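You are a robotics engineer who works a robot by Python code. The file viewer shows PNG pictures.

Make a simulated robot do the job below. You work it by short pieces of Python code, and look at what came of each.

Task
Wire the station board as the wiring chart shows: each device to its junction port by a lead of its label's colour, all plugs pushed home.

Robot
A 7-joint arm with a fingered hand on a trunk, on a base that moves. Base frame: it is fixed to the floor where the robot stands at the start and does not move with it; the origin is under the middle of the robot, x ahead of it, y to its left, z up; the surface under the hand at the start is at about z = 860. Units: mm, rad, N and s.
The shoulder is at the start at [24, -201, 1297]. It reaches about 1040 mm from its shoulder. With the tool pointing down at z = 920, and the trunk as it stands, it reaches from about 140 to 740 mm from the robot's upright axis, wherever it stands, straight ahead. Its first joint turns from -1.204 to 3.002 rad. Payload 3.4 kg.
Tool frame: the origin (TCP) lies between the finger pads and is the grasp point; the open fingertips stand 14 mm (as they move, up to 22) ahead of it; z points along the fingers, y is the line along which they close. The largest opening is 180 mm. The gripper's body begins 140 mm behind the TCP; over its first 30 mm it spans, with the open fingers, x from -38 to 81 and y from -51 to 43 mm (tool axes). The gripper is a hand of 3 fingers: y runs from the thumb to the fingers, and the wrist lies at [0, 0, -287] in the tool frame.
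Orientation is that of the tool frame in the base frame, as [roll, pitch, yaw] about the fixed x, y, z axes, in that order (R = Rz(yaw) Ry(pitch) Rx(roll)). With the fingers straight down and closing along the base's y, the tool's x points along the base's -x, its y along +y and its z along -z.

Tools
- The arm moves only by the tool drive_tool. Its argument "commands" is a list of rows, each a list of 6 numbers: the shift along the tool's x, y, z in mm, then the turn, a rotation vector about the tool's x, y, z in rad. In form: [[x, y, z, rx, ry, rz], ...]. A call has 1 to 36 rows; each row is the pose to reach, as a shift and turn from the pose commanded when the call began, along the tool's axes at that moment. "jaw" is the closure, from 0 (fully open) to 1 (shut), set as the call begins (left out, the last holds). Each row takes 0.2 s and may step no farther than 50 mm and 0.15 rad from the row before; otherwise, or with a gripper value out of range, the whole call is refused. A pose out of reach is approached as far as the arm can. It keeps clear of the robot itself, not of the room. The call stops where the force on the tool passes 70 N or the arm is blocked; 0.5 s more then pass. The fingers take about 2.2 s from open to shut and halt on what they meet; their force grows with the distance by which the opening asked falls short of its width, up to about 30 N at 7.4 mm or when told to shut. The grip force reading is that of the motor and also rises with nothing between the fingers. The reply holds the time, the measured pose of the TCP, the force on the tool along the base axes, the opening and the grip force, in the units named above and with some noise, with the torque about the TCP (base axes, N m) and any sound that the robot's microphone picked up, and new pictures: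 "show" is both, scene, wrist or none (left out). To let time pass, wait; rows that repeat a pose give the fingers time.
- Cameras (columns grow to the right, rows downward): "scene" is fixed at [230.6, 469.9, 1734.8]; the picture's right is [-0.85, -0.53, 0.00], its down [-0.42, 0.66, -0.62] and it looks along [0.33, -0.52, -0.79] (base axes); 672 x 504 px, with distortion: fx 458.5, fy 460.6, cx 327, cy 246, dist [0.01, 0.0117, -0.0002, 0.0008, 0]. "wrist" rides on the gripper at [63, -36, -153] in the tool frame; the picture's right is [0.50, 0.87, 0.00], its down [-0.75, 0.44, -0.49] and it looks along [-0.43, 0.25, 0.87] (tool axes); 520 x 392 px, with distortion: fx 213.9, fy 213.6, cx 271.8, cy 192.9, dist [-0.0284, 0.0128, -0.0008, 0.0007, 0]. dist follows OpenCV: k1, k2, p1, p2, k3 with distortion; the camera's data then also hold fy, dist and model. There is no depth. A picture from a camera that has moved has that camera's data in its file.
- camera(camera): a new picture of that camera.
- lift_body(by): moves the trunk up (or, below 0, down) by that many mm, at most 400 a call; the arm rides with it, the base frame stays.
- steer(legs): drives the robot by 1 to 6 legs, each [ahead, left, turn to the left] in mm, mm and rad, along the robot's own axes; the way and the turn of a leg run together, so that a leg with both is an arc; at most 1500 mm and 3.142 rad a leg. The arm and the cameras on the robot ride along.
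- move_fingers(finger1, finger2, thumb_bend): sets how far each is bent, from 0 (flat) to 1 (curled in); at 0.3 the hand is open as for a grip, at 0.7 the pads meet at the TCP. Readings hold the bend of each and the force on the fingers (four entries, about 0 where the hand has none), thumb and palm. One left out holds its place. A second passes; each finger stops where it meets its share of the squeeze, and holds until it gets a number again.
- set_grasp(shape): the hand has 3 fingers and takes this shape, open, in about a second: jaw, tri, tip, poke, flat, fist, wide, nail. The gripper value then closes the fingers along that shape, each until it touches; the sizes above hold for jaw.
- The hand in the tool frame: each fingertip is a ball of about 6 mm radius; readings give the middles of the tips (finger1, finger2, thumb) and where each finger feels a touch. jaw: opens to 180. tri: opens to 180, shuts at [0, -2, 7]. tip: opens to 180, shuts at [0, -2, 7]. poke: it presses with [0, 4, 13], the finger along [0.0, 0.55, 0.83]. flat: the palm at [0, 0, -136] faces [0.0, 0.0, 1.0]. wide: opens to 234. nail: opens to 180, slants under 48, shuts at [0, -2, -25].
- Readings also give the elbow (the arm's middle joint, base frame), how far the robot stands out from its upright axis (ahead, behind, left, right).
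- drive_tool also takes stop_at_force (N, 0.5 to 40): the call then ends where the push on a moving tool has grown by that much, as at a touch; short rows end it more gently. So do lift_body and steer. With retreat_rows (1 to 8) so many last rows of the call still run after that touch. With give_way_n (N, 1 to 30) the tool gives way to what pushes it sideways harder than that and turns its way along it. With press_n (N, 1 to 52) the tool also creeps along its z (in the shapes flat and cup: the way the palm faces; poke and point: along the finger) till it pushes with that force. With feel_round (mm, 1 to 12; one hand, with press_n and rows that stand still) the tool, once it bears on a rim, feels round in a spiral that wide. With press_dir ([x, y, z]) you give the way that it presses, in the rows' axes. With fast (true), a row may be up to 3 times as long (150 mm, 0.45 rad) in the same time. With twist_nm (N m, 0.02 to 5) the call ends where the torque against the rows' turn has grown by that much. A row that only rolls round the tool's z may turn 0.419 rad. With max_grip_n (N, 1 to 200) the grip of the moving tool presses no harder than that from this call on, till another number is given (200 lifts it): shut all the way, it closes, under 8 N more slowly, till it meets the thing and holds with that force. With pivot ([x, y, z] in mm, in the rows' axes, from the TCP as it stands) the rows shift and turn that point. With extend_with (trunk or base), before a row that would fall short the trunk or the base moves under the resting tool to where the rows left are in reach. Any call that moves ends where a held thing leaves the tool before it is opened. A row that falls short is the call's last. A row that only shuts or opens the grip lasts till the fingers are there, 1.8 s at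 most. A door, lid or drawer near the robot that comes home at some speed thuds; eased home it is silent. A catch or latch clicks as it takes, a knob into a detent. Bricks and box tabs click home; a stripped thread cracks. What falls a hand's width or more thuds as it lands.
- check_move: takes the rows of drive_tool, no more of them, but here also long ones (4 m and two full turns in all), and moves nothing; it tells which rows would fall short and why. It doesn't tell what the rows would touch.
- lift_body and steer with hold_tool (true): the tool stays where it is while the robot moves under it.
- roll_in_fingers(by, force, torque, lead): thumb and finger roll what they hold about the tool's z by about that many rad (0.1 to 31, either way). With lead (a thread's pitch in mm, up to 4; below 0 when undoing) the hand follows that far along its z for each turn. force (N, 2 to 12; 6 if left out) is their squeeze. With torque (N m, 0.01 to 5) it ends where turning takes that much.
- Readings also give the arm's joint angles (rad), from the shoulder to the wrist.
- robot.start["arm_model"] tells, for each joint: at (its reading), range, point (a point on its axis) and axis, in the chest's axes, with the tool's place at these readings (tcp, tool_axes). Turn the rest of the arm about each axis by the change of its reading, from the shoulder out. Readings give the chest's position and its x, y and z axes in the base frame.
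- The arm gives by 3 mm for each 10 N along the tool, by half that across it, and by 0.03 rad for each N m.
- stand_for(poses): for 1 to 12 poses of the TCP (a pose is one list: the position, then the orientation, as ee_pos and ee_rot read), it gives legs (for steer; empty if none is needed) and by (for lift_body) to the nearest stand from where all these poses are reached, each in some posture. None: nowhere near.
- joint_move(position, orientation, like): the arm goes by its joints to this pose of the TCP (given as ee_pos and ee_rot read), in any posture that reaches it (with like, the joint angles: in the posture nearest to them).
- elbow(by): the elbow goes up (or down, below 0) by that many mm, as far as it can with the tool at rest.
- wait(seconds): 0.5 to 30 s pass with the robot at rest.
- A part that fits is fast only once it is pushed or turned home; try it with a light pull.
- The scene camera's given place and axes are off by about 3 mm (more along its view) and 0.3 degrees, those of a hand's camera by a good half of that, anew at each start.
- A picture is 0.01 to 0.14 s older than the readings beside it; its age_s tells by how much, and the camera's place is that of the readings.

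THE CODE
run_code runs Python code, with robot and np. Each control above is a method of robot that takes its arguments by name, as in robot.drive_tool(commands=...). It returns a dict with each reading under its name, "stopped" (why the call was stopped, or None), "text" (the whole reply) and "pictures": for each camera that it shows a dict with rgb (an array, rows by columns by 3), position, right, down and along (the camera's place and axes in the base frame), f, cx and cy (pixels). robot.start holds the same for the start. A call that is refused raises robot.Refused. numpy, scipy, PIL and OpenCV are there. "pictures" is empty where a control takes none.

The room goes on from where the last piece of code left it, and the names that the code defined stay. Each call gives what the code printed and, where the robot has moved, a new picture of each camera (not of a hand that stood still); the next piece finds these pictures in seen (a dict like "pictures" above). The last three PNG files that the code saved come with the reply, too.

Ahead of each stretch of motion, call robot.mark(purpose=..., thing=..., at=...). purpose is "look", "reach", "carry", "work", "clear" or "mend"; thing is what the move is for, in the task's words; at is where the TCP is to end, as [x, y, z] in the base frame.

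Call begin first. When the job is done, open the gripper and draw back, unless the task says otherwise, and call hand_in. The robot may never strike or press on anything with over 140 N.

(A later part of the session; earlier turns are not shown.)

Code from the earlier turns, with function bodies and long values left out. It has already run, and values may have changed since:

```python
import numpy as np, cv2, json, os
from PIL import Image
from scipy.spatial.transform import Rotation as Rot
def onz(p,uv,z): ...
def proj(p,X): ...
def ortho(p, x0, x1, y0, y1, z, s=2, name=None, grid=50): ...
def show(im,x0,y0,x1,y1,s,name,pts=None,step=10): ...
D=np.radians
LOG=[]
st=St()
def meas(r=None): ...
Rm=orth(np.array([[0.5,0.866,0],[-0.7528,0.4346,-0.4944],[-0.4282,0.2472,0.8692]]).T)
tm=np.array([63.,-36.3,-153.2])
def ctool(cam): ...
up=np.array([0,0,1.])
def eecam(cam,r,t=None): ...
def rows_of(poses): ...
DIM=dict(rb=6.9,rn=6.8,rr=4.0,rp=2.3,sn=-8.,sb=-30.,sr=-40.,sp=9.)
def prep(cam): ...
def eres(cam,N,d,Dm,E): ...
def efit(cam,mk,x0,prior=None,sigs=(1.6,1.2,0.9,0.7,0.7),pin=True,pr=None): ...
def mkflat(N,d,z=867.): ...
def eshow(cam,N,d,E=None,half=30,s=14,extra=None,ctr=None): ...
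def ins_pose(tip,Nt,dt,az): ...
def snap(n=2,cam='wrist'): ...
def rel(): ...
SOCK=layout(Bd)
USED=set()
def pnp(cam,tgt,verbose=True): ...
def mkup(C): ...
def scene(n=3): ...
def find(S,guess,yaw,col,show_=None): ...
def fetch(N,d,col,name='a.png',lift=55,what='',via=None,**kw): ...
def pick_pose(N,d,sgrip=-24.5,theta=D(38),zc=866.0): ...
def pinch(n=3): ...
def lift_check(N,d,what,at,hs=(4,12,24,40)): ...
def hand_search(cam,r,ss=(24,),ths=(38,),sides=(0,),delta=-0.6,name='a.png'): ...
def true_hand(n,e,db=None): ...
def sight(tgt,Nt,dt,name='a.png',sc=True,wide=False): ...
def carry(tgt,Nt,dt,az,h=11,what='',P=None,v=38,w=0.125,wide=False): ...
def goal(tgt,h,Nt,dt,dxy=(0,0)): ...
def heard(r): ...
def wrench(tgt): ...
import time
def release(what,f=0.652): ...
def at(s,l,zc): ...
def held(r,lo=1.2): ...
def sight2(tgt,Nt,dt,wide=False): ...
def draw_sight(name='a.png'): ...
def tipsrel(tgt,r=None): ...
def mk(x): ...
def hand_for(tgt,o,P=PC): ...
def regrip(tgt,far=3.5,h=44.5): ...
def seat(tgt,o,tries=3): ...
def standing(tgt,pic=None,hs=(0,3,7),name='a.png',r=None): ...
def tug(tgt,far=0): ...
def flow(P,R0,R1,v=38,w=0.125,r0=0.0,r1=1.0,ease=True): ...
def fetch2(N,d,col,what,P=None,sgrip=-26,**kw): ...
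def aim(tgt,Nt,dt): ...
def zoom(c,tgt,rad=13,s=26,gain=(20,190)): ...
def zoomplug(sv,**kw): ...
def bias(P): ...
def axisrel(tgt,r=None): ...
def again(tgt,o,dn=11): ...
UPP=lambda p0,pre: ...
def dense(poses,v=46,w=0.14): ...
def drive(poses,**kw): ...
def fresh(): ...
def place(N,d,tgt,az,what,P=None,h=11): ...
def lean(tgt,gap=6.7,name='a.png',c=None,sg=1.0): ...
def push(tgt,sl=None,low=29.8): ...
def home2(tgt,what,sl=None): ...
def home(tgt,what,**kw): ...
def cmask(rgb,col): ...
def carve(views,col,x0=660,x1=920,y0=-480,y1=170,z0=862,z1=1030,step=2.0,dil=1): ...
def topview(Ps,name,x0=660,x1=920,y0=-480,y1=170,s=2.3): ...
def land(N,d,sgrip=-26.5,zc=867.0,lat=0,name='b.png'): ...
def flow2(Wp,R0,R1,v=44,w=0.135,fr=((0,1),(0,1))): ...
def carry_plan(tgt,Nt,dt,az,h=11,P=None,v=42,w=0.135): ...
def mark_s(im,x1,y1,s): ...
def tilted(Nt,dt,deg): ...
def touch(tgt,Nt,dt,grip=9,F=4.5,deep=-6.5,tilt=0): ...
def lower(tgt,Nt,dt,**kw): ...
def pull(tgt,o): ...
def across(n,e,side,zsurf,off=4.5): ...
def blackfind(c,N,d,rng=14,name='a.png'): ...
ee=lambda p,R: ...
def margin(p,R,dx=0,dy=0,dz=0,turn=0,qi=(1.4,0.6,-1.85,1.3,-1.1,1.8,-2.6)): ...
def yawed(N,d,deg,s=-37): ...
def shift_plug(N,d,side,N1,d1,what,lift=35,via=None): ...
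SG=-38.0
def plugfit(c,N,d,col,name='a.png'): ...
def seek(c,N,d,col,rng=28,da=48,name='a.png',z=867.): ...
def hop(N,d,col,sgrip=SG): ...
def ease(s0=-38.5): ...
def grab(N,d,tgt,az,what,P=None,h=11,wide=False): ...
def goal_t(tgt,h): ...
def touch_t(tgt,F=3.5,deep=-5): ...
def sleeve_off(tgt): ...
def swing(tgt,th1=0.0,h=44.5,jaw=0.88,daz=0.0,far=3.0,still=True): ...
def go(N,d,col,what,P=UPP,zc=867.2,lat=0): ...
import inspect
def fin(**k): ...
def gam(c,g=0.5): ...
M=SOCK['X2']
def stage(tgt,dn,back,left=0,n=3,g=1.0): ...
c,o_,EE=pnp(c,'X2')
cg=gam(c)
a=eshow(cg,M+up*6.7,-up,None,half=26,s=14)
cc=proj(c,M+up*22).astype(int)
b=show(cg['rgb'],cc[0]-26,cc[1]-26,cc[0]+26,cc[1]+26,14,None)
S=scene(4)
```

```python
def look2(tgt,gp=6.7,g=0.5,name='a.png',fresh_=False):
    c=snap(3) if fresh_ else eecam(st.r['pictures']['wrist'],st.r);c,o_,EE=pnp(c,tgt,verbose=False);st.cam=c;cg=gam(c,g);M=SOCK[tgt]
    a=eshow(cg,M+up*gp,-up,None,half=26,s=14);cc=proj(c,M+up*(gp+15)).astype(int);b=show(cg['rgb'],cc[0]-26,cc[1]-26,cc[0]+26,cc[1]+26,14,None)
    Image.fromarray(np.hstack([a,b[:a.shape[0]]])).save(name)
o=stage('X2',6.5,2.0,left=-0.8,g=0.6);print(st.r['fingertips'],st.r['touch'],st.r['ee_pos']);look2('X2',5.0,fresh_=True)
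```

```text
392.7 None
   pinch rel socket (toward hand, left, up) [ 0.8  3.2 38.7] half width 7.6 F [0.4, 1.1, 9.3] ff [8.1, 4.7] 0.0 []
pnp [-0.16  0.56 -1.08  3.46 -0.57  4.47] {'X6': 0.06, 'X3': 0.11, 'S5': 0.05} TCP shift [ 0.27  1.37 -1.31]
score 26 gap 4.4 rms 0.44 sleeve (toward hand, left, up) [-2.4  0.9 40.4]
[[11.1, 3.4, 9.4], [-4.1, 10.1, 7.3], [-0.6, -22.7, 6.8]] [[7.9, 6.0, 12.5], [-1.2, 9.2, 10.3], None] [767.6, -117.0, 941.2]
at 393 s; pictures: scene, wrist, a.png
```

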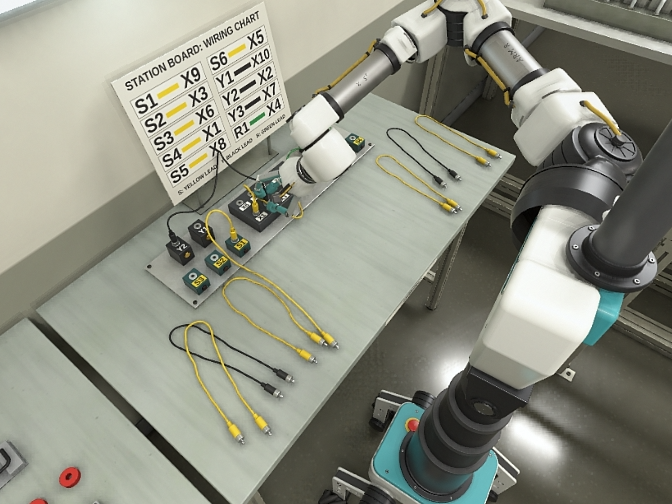

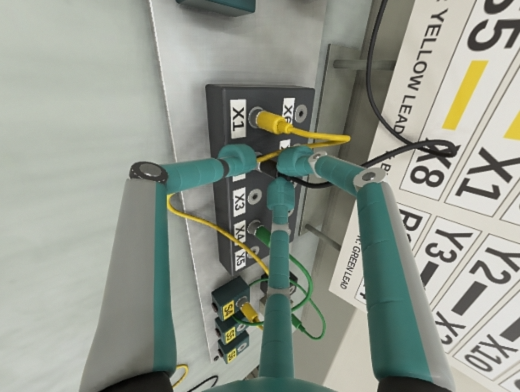

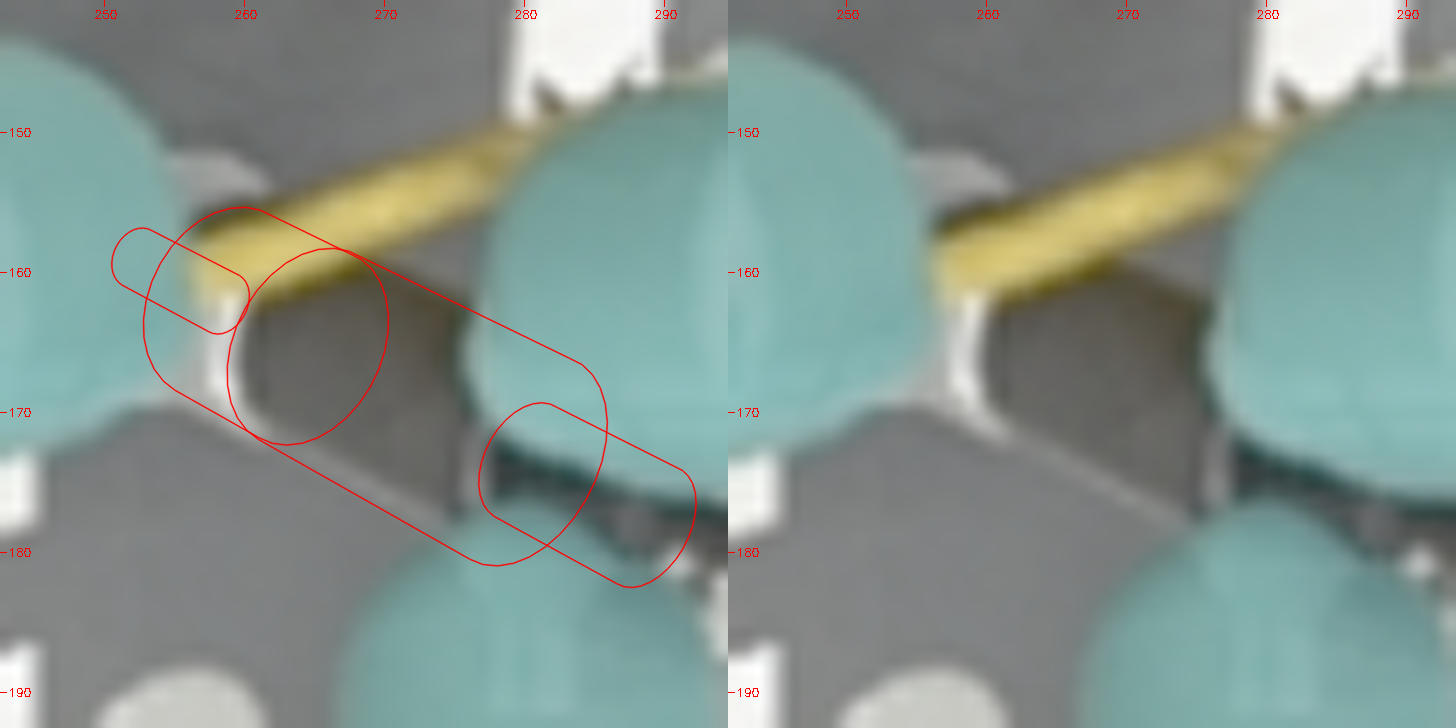

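```python
o=stage('X2',6.0,2.2,left=-0.6,g=0.6);print(st.r['fingertips'],st.r['touch'],st.r['ee_pos']);look2('X2',0.0 if heard(LOG[-1]) else 4.0,fresh_=True)
```

```text
393.5 None
   pinch rel socket (toward hand, left, up) [ 2.3  1.  32.4] half width 7.3 F [0.8, 0.4, 9.8] ff [8.6, 5.0] 0.0 ['heard: snap']
pnp [ 0.55  1.59  0.34  3.99 -0.98  2.66] {'X6': 0.08, 'X3': 0.06, 'X9': 0.12, 'S5': 0.19, 'Y3': 0.23} TCP shift [0.88 2.3  0.1 ]
score 35 gap -0.3 rms 0.30 sleeve (toward hand, left, up) [-1.3  0.1 35.7]
[[10.6, 4.7, 8.8], [-4.1, 10.1, 7.3], [-0.6, -22.7, 6.8]] [[9.0, 6.0, 11.9], [-0.8, 8.9, 11.1], None] [765.7, -118.5, 934.4]
at 394 s; pictures: scene, wrist, a.png
```

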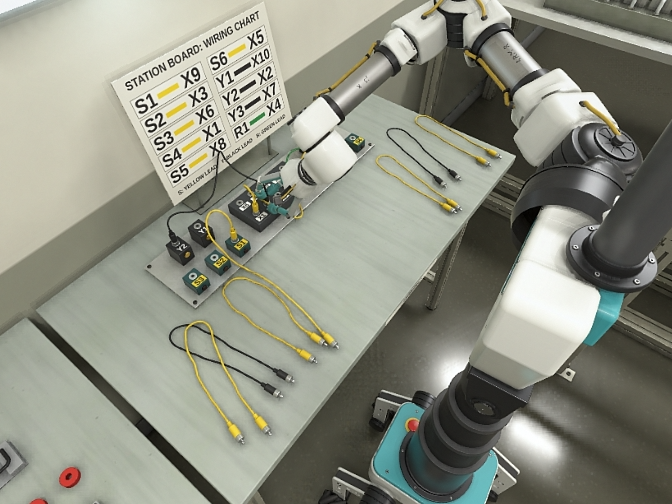

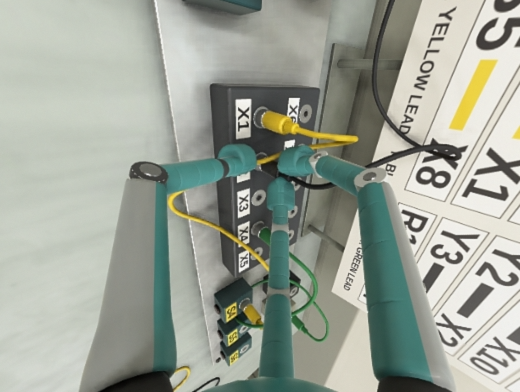

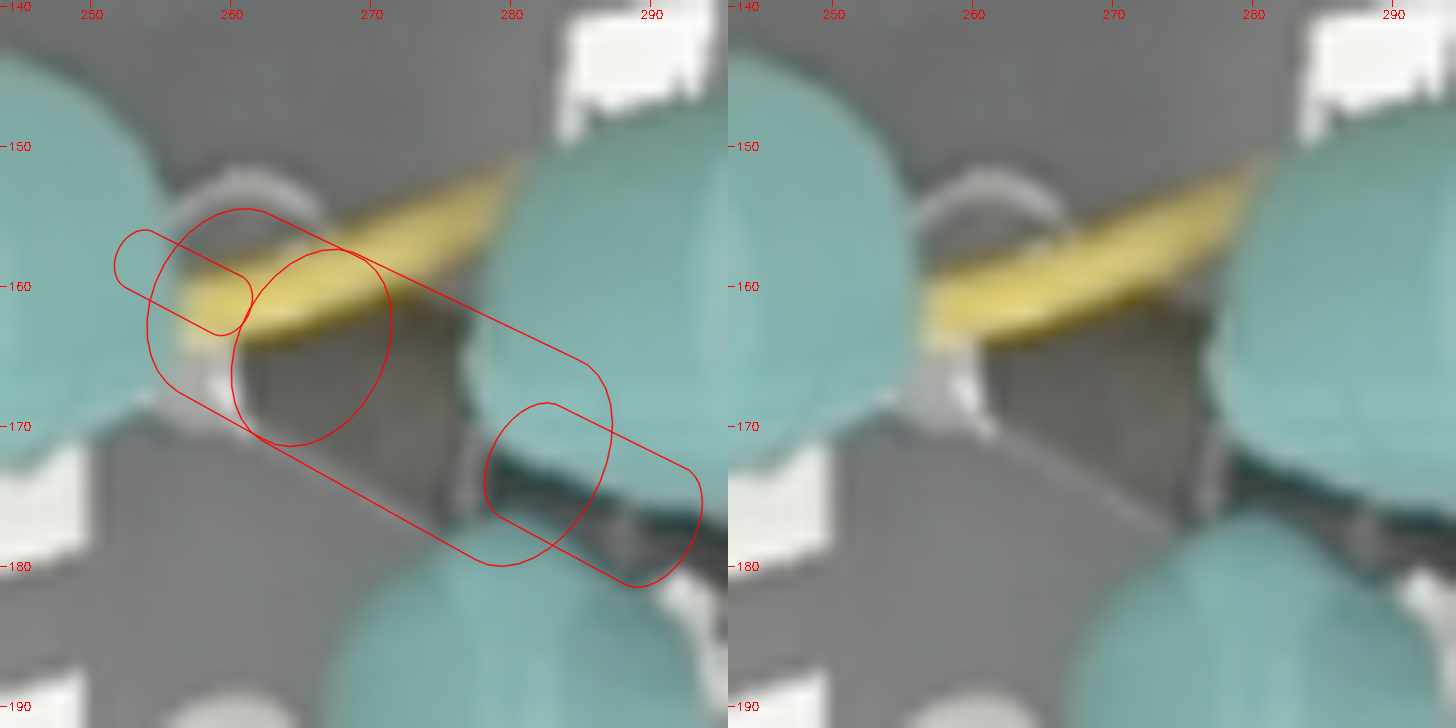

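```python
R0=st.R.copy();p0=st.p.copy();hd=np.array([-np.cos(st.az),np.sin(st.az),0]);lf=np.cross(up,-hd)
q=p0+up*15-hd*6.5+lf*0.5
robot.mark(purpose='work',thing='light pull on the black plug in X2',at=[float(v) for v in q])
r=drive([(p0+(q-p0)*f,R0) for f in (0.35,0.7,0.92,1)],show='wrist');tipsrel('X2');print(r['fingertips']);look2('X2',0.0,fresh_=True)
S=scene(3);ortho(S,400,900,-40,420,867,s=2,name='s.png');
```

```text
pinch rel socket (toward hand, left, up) [ 1.9  1.8 40.3] half width 5.8 F [-1.9, 0.2, -0.8] ff [1.9, 1.1] 0.0 []
[[6.8, -0.4, 8.2], [-4.7, 4.3, 5.6], [-0.6, -22.7, 6.8]]
at 395 s; pictures: scene, wrist, a.png, s.png
```

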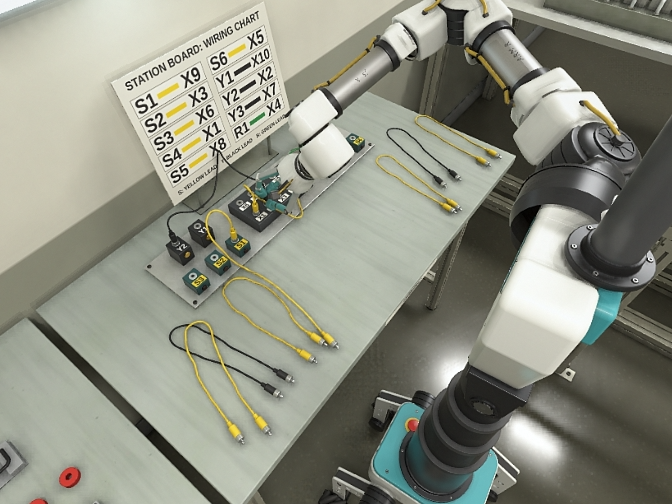

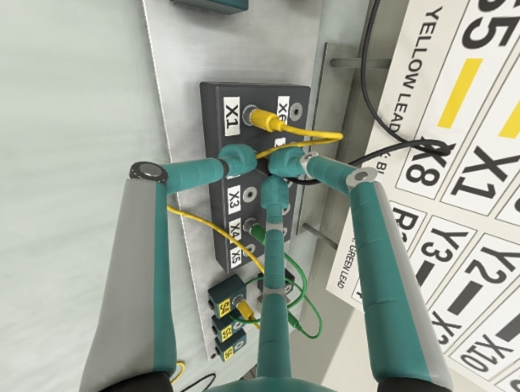

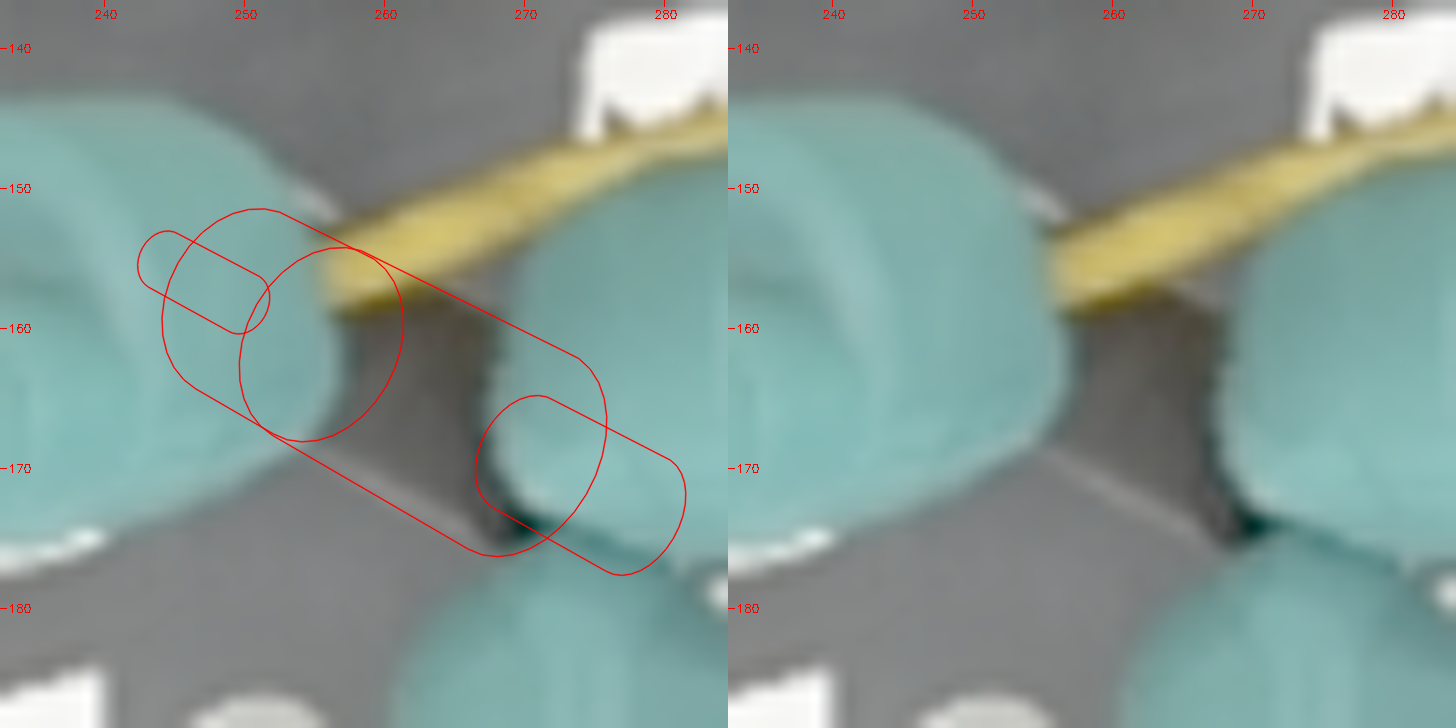

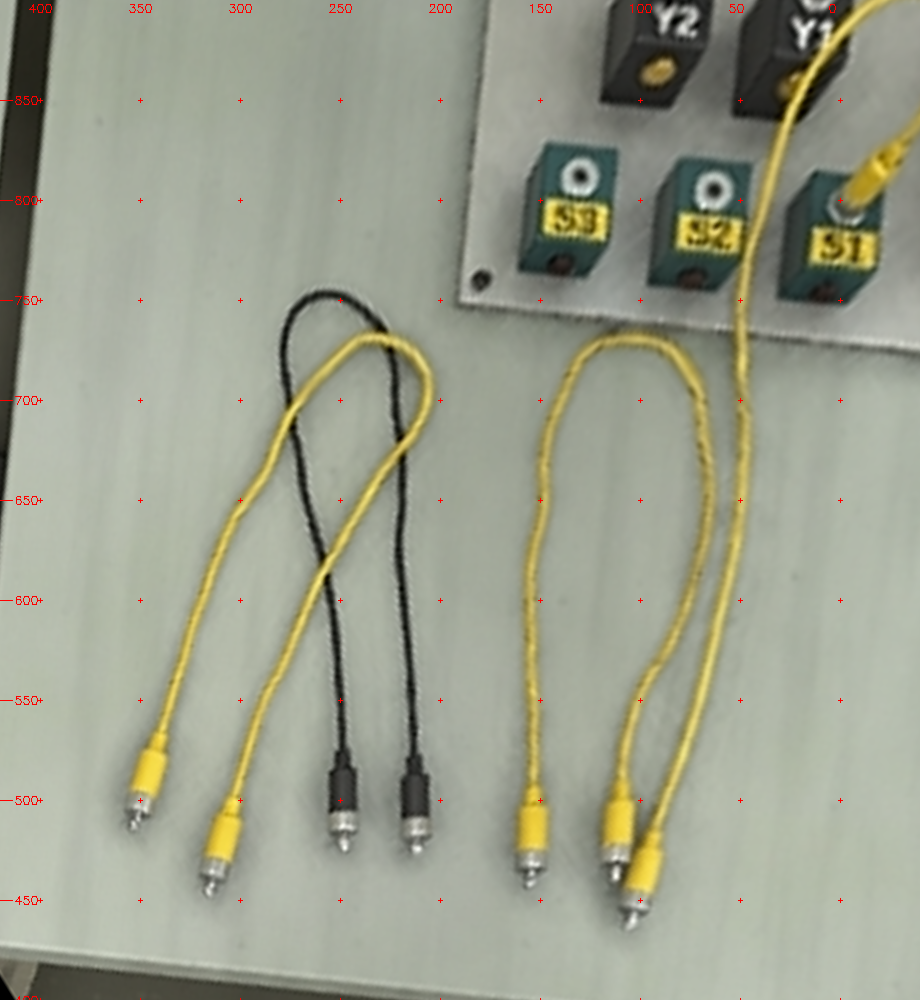

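```python
USED.add('X2')
dv=lambda a:-np.array([np.cos(D(a)),np.sin(D(a)),0])
for nm,(x,y,a) in dict(L3a=(466,154,0),L3b=(468,112,-3),L4a=(447,101,-15)).items():
    n,e=seek(S,np.array([x,y,867.]),dv(a),'y',rng=6,da=15,name=None);globals()[nm]=(n,e)
# finger joints in the tool frame from the hand camera
ct=dict(st.cam);ct['position']=tm;ct['right'],ct['down'],ct['along']=Rm.T
def ray(c,u,v):
    K=np.array([[c['f'],0,c['cx']],[0,c['fy'],c['cy']],[0,0,1]]);a=cv2.undistortPoints(np.array([[[u,v]]],float),K,np.array(c['dist']))[0,0]
    w=a[0]*np.array(c['right'])+a[1]*np.array(c['down'])+np.array(c['along']);return w/np.linalg.norm(w)
for nm,(u,v),x in (('thumb knuckle disc',(148,172),9),('thumb last joint',(225,167),5),('thumb base',(120,372),10)):
    w=ray(ct,u,v);q=tm+w*(x-tm[0])/w[0];print(nm,q.round(0),'toward hand %.0f up %.0f'%(-0.788*(q[1]-4.6)-0.616*(q[2]-6.8),36+0.616*(q[1]-4.6)-0.788*(q[2]-6.8)))
print(UPP(np.zeros(3),np.zeros(3)) )
```

```text
plug [464.9 154.8 867. ] yaw -2.5 match 35 rms 0.36 n=146 moved [-1.1  0.8]
plug [467.5 112.3 867. ] yaw -5.0 match 33 rms 0.31 n=146 moved [-0.5  0.3]
plug [444.2 104.  867. ] yaw -14.9 match 34 rms 0.36 n=145 moved [-2.8  3. ]
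thumb knuckle disc [  9. -62. -76.] toward hand 103 up 61
thumb last joint [  5. -36. -32.] toward hand 56 up 42
thumb base [  10.  -37. -137.] toward hand 121 up 124
[array([  0.,   0., 150.]), array([ 70.,   0., 130.])]
at 395 s; pictures: none, as the robot has not moved
```

```python
def ray(c,uv):
    K=np.array([[c['f'],0,c['cx']],[0,c['fy'],c['cy']],[0,0,1]]);a=cv2.undistortPoints(np.array(uv,float).reshape(-1,1,2),K,np.array(c['dist'],float))[:,0]
    w=a[:,:1]*np.array(c['right'])+a[:,1:]*np.array(c['down'])+np.array(c['along']);return w/np.linalg.norm(w,axis=1,keepdims=True)
print(onz(S,proj(S,np.array([500,100,867.])),867))
def pinch(n=3):
    for f in (0.692,0.703,0.706)[:n]:
        r=fin(finger1=f,finger2=f)
        if min(r['finger forces'][:2])>3.2:return True
    return False
N,d=L3b
pp,Rp=pick_pose(N,d,sgrip=SG,zc=867.2);print('pick',margin(pp,Rp))
Nt0=np.array([0,4.2,7.3])+np.array([0,-.616,.788])*38;dt0=np.array([0,-.616,.788])
for az in (-20,-10,0,10): print(az,margin(*ins_pose(SOCK['S3'],Nt0,dt0,D(az)),qi=st.r['joint angles']))
release('black plug in X2',0.662)
fresh();gp,sl=standing('X2',pic=gam(st.r['pictures']['wrist'],0.6),hs=(0,3),name='c.png')
if abs(gp)<1.5:
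    PP=lambda p,pre:[p-st.R[:,2]*90+up*45,pre+[70,0,130]]
    N,d=fetch2(N,d,'y','first plug of a yellow lead, for S3',P=PP,sgrip=SG)
```

```text
[500. 100. 867.]
pick (0.35, 6, 0.0, array([ 1.35,  0.2 , -1.92,  1.1 , -0.86,  1.66, -2.26]), array([ 549., -195., 1172.]))
-20 (0.52, 3, 0.0, array([ 1.83,  0.27, -2.04,  1.66, -2.07,  0.86, -1.81]), array([ 550., -225., 1350.]))
-10 (0.56, 3, 0.0, array([ 1.81,  0.21, -2.01,  1.63, -2.09,  1.01, -1.63]), array([ 556., -200., 1344.]))
0 (0.54, 2, 0.0, array([ 1.79,  0.14, -1.98,  1.58, -2.08,  1.15, -1.49]), array([ 560., -173., 1337.]))
10 (0.47, 2, 0.0, array([ 1.77,  0.07, -1.95,  1.49, -2.06,  1.27, -1.38]), array([ 562., -145., 1329.]))
open [[12.8, 5.6, 6.5], [-12.7, 8.1, 6.6], [-0.6, -22.7, 6.8]] [0.0, 0.1, 0.0, 0.0, 0.0, 0.0]
pnp [-0.28  1.02 -0.14  3.16 -0.04  2.7 ] {'X6': 0.01, 'X3': 0.1, 'X8': 0.14, 'X10': 0.1, 'Y3': 0.03} TCP shift [-0.05  1.63 -0.4 ]
score 36 gap -0.7 rms 0.33 sleeve (toward hand, left, up) [-2.6 -0.7 35.2]
t 399.8 stop None pos [523.8, 116.3, 900.5] rot [-2.234, -0.004, 1.485] F [0.2, -0.6, 0.4] M [0.0, 0.05, -0.01] open 17.3 gf 0.0 
   ff [0.0, 0.0, 0.0, 0.0, 0.0, 0.0] tips [[13.1, 8.0, 7.2], [-14.3, 8.1, 7.2], [-0.6, -22.7, 6.8]] bend [0.66, 0.66, 0.63] q [1.396, 0.164, -1.936, 1.061, -0.815, 1.684, -2.258]
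   extra {"joints allow a turn about the tool's z of": [5.585, -0.698]}
plug [464.6 109.8 867. ] yaw -3.7 match 34 rms 0.33 n=81 moved [-2.9 -2.5]
at 400 s; pictures: scene, wrist, c.png, a.png
```

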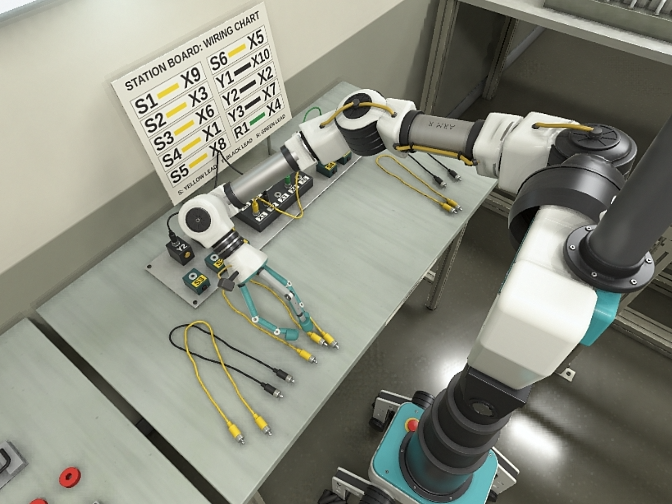

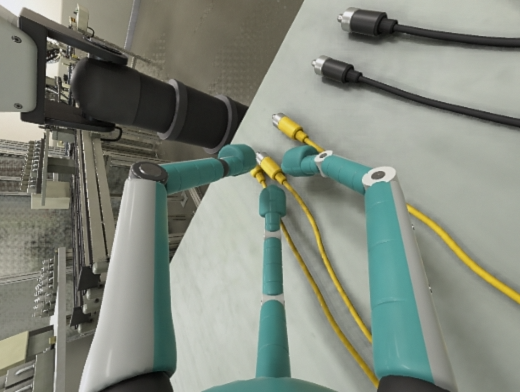

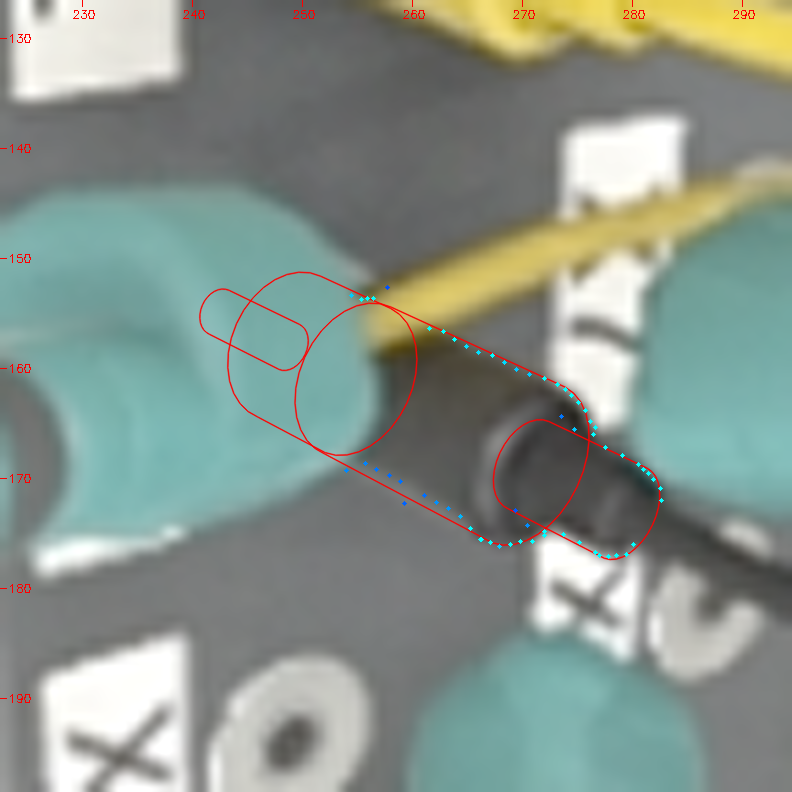

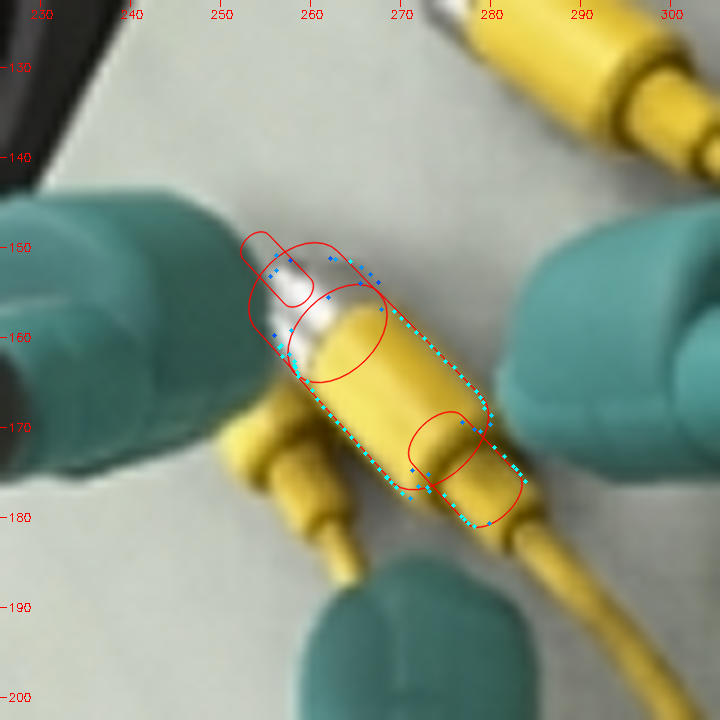

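```python
def refit(c,N,d,ss=(-5,-3.3,-1.6,0,1.6,3.3),name='a.png'):
    pr=prep(c);best=[]
    for s in ss:
        (n,e),x,E,rms=efit(c,mkflat(N+d*s,d),[0,0,0],sigs=(1.2,0.9,0.7),pr=pr)
        res=np.abs(eres(c,n,e,DIM,E))/np.sqrt(E[3]);best.append(((E[3]*np.exp(-(res/0.45)**2)).sum(),n,e,E,rms))
    best.sort(key=lambda b:-b[0]);sc,n,e,E,rms=best[0];st.rms,st.nE=rms,len(E[0])
    print('plug',n.round(1),'yaw %.1f score %.0f rms %.2f n=%d'%(np.degrees(np.arctan2(-e[1],-e[0])),sc,rms,len(E[0])),'moved',(n-N)[:2].round(1),'others',[('%.0f'%b[0],round(float((b[1]-n)@e),1)) for b in best[1:]])
    if name:Image.fromarray(eshow(c,n,e,E,half=40,s=9)).save(name)
    return n,e
N,d=refit(st.cam,N,d)
```

```text
plug [468.7 109.7 867. ] yaw -3.9 score 67 rms 0.32 n=103 moved [ 4.1 -0.2] others [('67', -0.3), ('66', 0.4), ('56', 2.2), ('41', 5.1), ('36', 7.8)]
at 400 s; pictures: a.png
```

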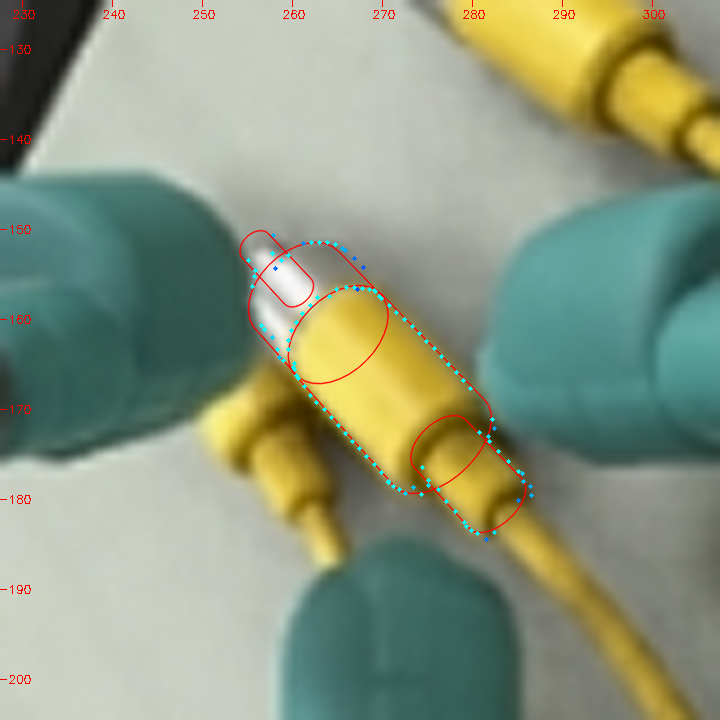

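```python
def land(N,d,sgrip=-38.0,zc=866.3,lat=0,name='b.png'):
    """come down from the hover round the plug, ending with a slight backward drift; refit the plug"""
    st.p,st.R=meas();lft=np.cross(up,-d)
    pp,Rp=pick_pose(N,d,sgrip=sgrip,zc=zc);q=pp+lft*lat
    ps=[(q+up*14+(st.p-q)*[.25,.25,0]+d*1.5,Rp),(q+up*6+d*1.5,Rp),(q+up*1.8+d*0.8,Rp),(pp,Rp)]
    r=drive(ps,show='wrist',max_grip_n=9);print('landed',r['time'],r['ee_pos'],r['force'],r['finger forces'][:2],r.get('touch'))
    c=eecam(r['pictures']['wrist'],r);st.cam=c;n,e=refit(c,N,d,ss=(-3,-1.5,0,1.5,3),name=name)
    p,R=meas();T=(np.array(r['fingertips'])@R.T+p-n)@np.array([e,np.cross(e,up),up]).T;print('tips in plug frame',T.round(1).tolist())
    st.T=T;return n,e
N,d=land(N,d,lat=1.5)
```

```text
landed 400.9 [507.7, 106.4, 876.9] [-0.6, 0.1, 0.7] [0.4, 0.0] None
plug [468.8 109.6 867. ] yaw -4.0 score 61 rms 0.31 n=96 moved [ 0.1 -0.1] others [('61', -0.0), ('60', -0.3), ('59', 0.1), ('49', 2.2)]
tips in plug frame [[-38.2, 12.7, -0.8], [-38.0, -13.6, -1.3], [-19.7, -1.1, 23.6]]
at 401 s; pictures: scene, wrist, b.png
```

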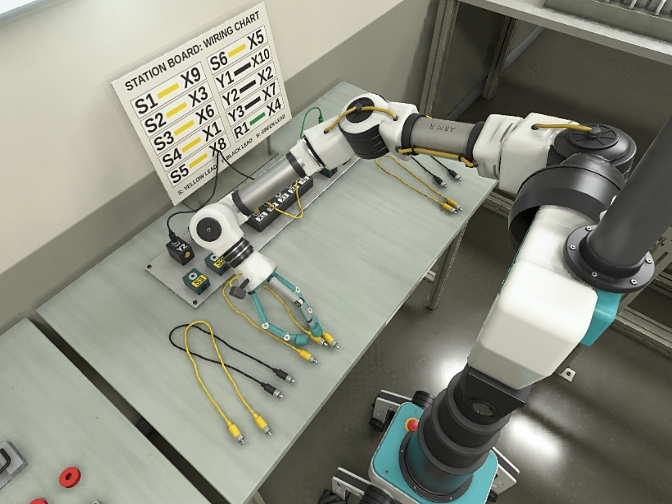

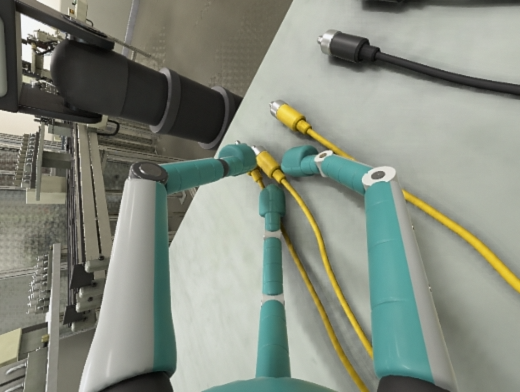

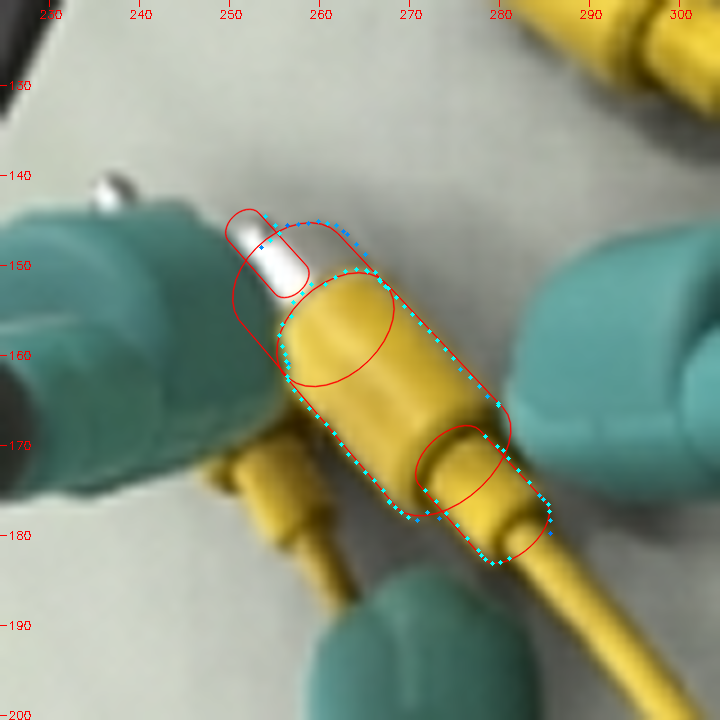

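```python
def settle():
    f=np.mean(st.r['finger forces'][:2]);dz=float(np.clip((1.3-f)*1.2,0,1.6))
    if dz>0.6: r=drive([(st.p-up*dz,st.R)]);print('settled',r['ee_pos'],r['force'],r['finger forces'][:2])
def sight3(tgt,Nt,dt,g=1.0,sides=(-16,-8,0,8,16),ths=(33,41)):
    t0=time.time();r=st.r;cam=eecam(gam(r['pictures']['wrist'],g),r)
    P=np.mean(r['fingertips'][:2],0);s0=(Nt-P)@dt
    n,e,E=hand_search(cam,r,ss=(s0,),ths=ths,sides=sides,name=None)
    c,o,EE=pnp(eecam(r['pictures']['wrist'],r),tgt);p,R=ctool(c)
    n2,_=true_hand(n,e);tip=p+R@(n2+e*DIM['sp']);print('tip - socket',(tip-SOCK[tgt]).round(1),'pin dir',(R@e).round(3),'%.1f s'%(time.time()-t0))
    st.cam=c;st.ps,st.Rs=st.p.copy(),st.R.copy();st.pt,st.Rt=p,R;st.dp=p-meas()[0]
    st.err=tip-SOCK[tgt];st.tilt=np.degrees(np.arccos(-(R@e)[2]));st.nE=len(E[0]);st.nring=len(o)
    st.sv=(gam(c,g),p,R,n,e,n2,E,tgt,r);return n,e
def grab(N,d,tgt,az,what,P=None,h=12,g=1.0):
    """pinch the sleeve, then carry to the hover over the socket and sight"""
    st.az=az;p,R=meas();Nt,dt=R.T@(N-p),R.T@d;p_,R_=st.p,st.R;st.p,st.R=p,R
    ps,ph,Rh=carry_plan(tgt,Nt,dt,az,h,P)
    t=robot.check_move(commands=rows_of(ps+[(ph-up*(h+20),Rh)]))['text'];st.p,st.R=p_,R_
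    if 'every row is in reach' not in t: print(t);return None,None
    if not(min(st.r['finger forces'][:2])>3.2 and st.r['fingertips'][0][0]-st.r['fingertips'][1][0]<20):
        settle()
        if not pinch(3): print('no firm pinch');return None,None
    T=np.array(st.r['fingertips'][:2]);p,R=meas();hw=np.linalg.norm(T[0]-T[1])/2;zt=(T@R.T+p)[:,2];z0=867+st.T[:2,2].mean()
    print('half width %.1f centre %.1f tips z'%(hw,T[:,0].mean()),zt.round(1),'landing z %.1f'%z0)
    if not(7.0<hw<9.6) or abs(T[:,0].mean())>3.5 or zt.mean()>z0+2.8: print('doubtful pinch');return None,None
    Pm=T.mean(0);sk=float(np.clip(-(T[0]-T[1])@dt/(2*hw)*1.3,-0.28,0.28));dt=dt+[sk,0,0];dt/=np.linalg.norm(dt);print('expected side %.0f'%np.degrees(np.arcsin(dt[0])))
    Nt=Pm+dt*float(np.clip((Nt-Pm)@dt,36,39))
    st.p,st.R=meas();ps,ph,Rh=carry_plan(tgt,Nt,dt,az,h,P)
    robot.mark(purpose='carry',thing=what,at=[float(v) for v in ph-up*(h+3)])
    r=drive(ps,show='both');print('carried',r['time'],r['stopped'],r['ee_pos'],'ff',r['finger forces'],r['fingertips'],r.get('touch'),'q',r['joint angles'])
    if r['stopped'] or not held(r): print('NOT HELD?');return None,None
    n,e=sight3(tgt,Nt,dt,g);draw_sight('a.png');return n,e
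Nt,dt=grab(N,d,'S3',D(0),'yellow plug to S3')
```

```text
settled [507.9, 106.7, 876.4] [0.6, -1.2, 3.8] [1.7, 1.5]
   403.1 [0.69, 0.68, 0.63] [3.1, 3.2] [[6.4, 3.8, 6.6], [-10.0, 3.8, 8.1]] [[2.6, 3.6, 8.0], [-4.7, 5.0, 8.2], None] z [869.2 868.3] Fz 2.33
   404.1 [0.68, 0.69, 0.63] [4.2, 4.6] [[8.6, 4.2, 8.8], [-8.2, 5.7, 8.2]] [[3.7, 3.9, 8.7], [-3.6, 5.0, 8.5], None] z [867.9 867.1] Fz 0.13
half width 8.4 centre 0.2 tips z [867.9 867.1] landing z 866.0
expected side -6
carried 408.0 None [784.2, 141.6, 955.8] ff [4.1, 4.1, 0.0, 0.0, 0.0, 0.0] [[8.6, 4.2, 8.8], [-7.9, 4.9, 8.5], [-0.6, -22.7, 6.8]] [[3.2, 4.9, 9.3], [-4.2, 3.9, 9.2], None] q [1.927, 0.065, -2.115, 1.587, -1.97, 1.047, -1.241]
score 37 N [ -1.6  -20.79  34.38] theta 43.4 side -2.9 tip [ -2.11 -27.65  41.63] off x -0.1 n -0.7 s -36.2 rms 0.22 n=54
score 37 N [ -1.64 -20.73  34.55] theta 43.1 side -2.9 tip [ -2.15 -27.55  41.84] off x -0.1 n -0.8 s -36.2 rms 0.26 n=54
score 37 N [ -1.64 -20.58  34.78] theta 42.6 side -2.8 tip [ -2.12 -27.34  42.14] off x -0.2 n -0.8 s -36.3 rms 0.27 n=54
pnp [-0.38  0.75 -1.28  0.75  1.61  2.82] {'X7': 0.04, 'X3': 0.05, 'S2': 0.04} TCP shift [-0.35  1.15 -1.52]
tip - socket [-4.1  3.8  8. ] pin dir [-0.09  0.07 -0.99] 2.6 s
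at 408 s; pictures: scene, wrist, a.png
```

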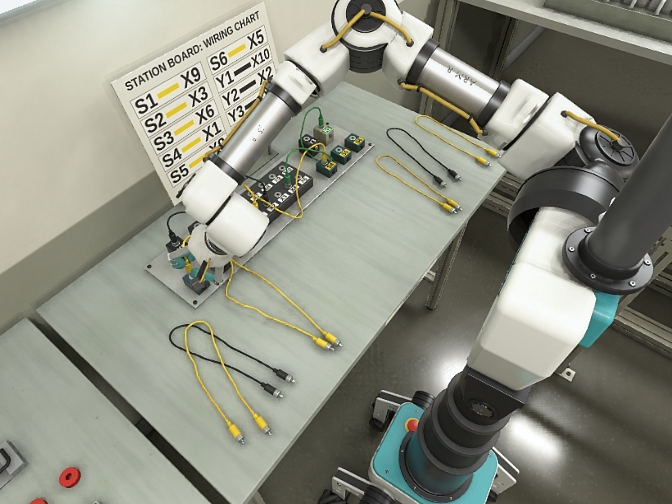

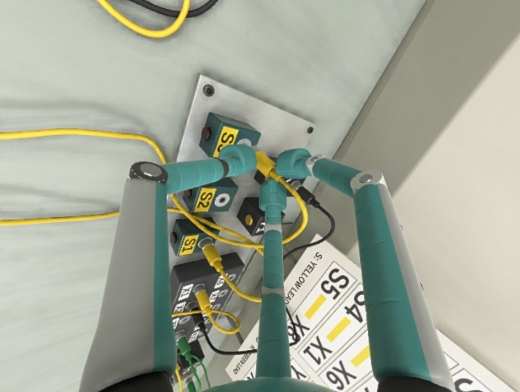

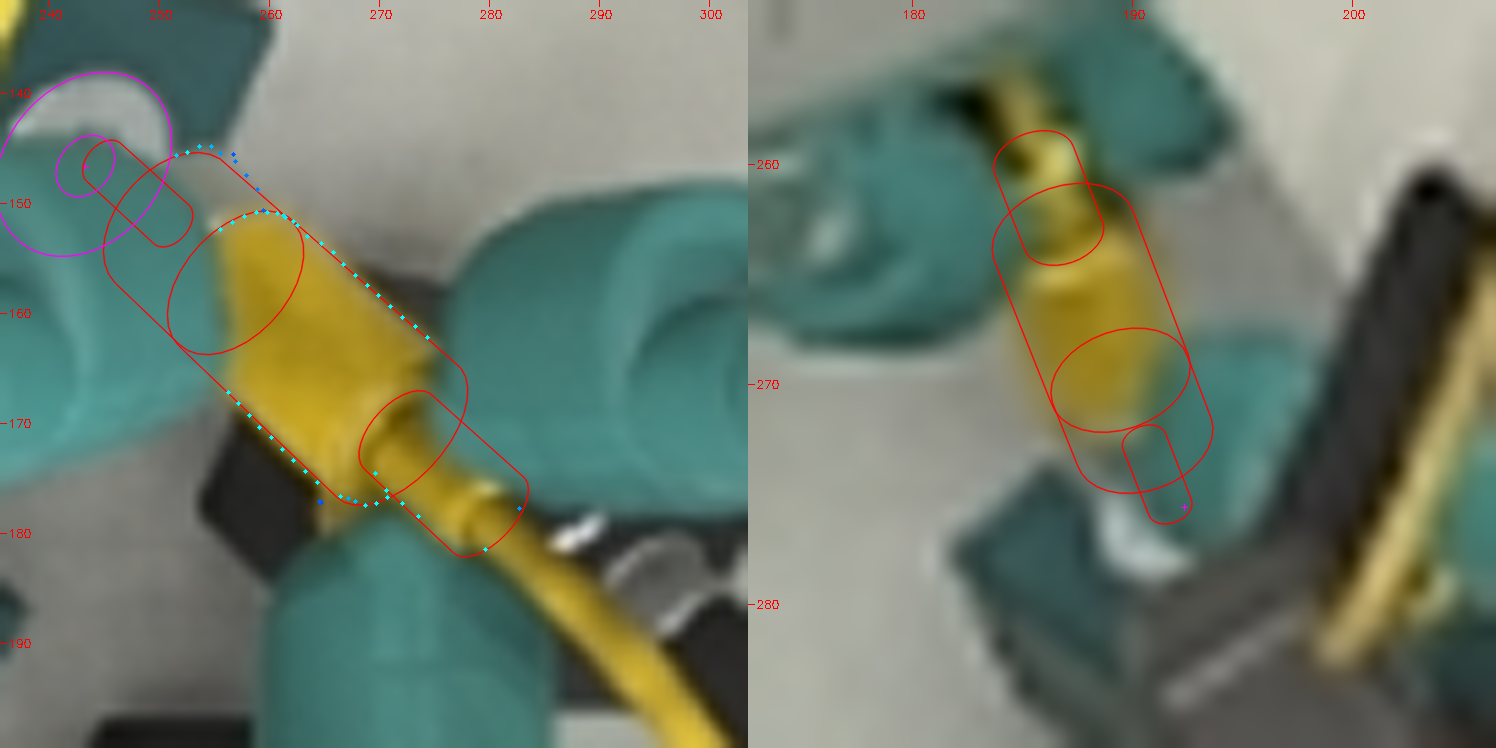

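```python
def down(tgt,Nt,dt,g=1.0,F=3.5,deep=-5):
    hs=[h for h in (9,5.5,2.8,0.9,-0.6,-2,-3.4,-5) if h<st.err[2]-1 and h>=deep]
    if np.linalg.norm(st.err[:2])>4 and hs[0]<5: hs=[5.0]+hs
    ps=[goal(tgt,h,Nt,dt) for h in hs]
    p0,R0=st.p.copy(),st.R.copy();rv=Rot.from_matrix(R0.T@ps[0][1]).as_rotvec()
    if np.linalg.norm(rv)>0.1: ps=[((p0+ps[0][0])/2+up*0.7,R0@Rot.from_rotvec(rv/2).as_matrix())]+ps
    t=robot.check_move(commands=rows_of(dense(ps+[(ps[-1][0]-up*20,ps[-1][1])],49,0.147)))['text']
    if 'every row is in reach' not in t:print(t);return
    robot.mark(purpose='carry',thing='plug into '+tgt,at=[float(v) for v in ps[-1][0]])
    r=drive(ps,stop_at_force=F,max_grip_n=9,show='wrist');print('touched',r['time'],r['stopped'] and r['stopped'][:17],r['ee_pos'],'F',r['force'],'ff',r['finger forces'],r['fingertips'])
    p,R=meas();n2,e=true_hand(Nt,dt);st.tip=p+st.dp+R@(n2+e*DIM['sp'])-SOCK[tgt];print('tip - socket by the readings',st.tip.round(1),heard(r));st.o=tipsrel(tgt)
    st.gap,st.sl=standing(tgt,pic=gam(r['pictures']['wrist'],g),hs=(5,8),name='b.png');look2(tgt,6.7,g=g*0.8);return r
r=down('S3',Nt,dt)
```

```text
touched 411.0 None [782.7, 141.2, 945.4] F [-0.2, 0.2, 3.3] ff [4.5, 4.6, 0.1, 0.1, 0.0, 0.0] [[9.0, 4.8, 8.6], [-8.3, 5.6, 9.0], [-0.6, -22.7, 6.8]]
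tip - socket by the readings [-0.6  0.6 -1.7] []
   pinch rel socket (toward hand, left, up) [-0.7  0.6 45.1] half width 8.7 F [-0.2, 0.2, 3.3] ff [4.5, 4.6] 0.0 []
pnp [ -3.34   2.58  -2.6  -12.65   2.03  19.49] {'X7': 0.14, 'S2': 0.12} TCP shift [-2.25  3.98 -2.04]
score 34 gap 10.3 rms 0.33 sleeve (toward hand, left, up) [ 6.2  5.8 45.5]
at 411 s; pictures: scene, wrist, b.png, a.png
```

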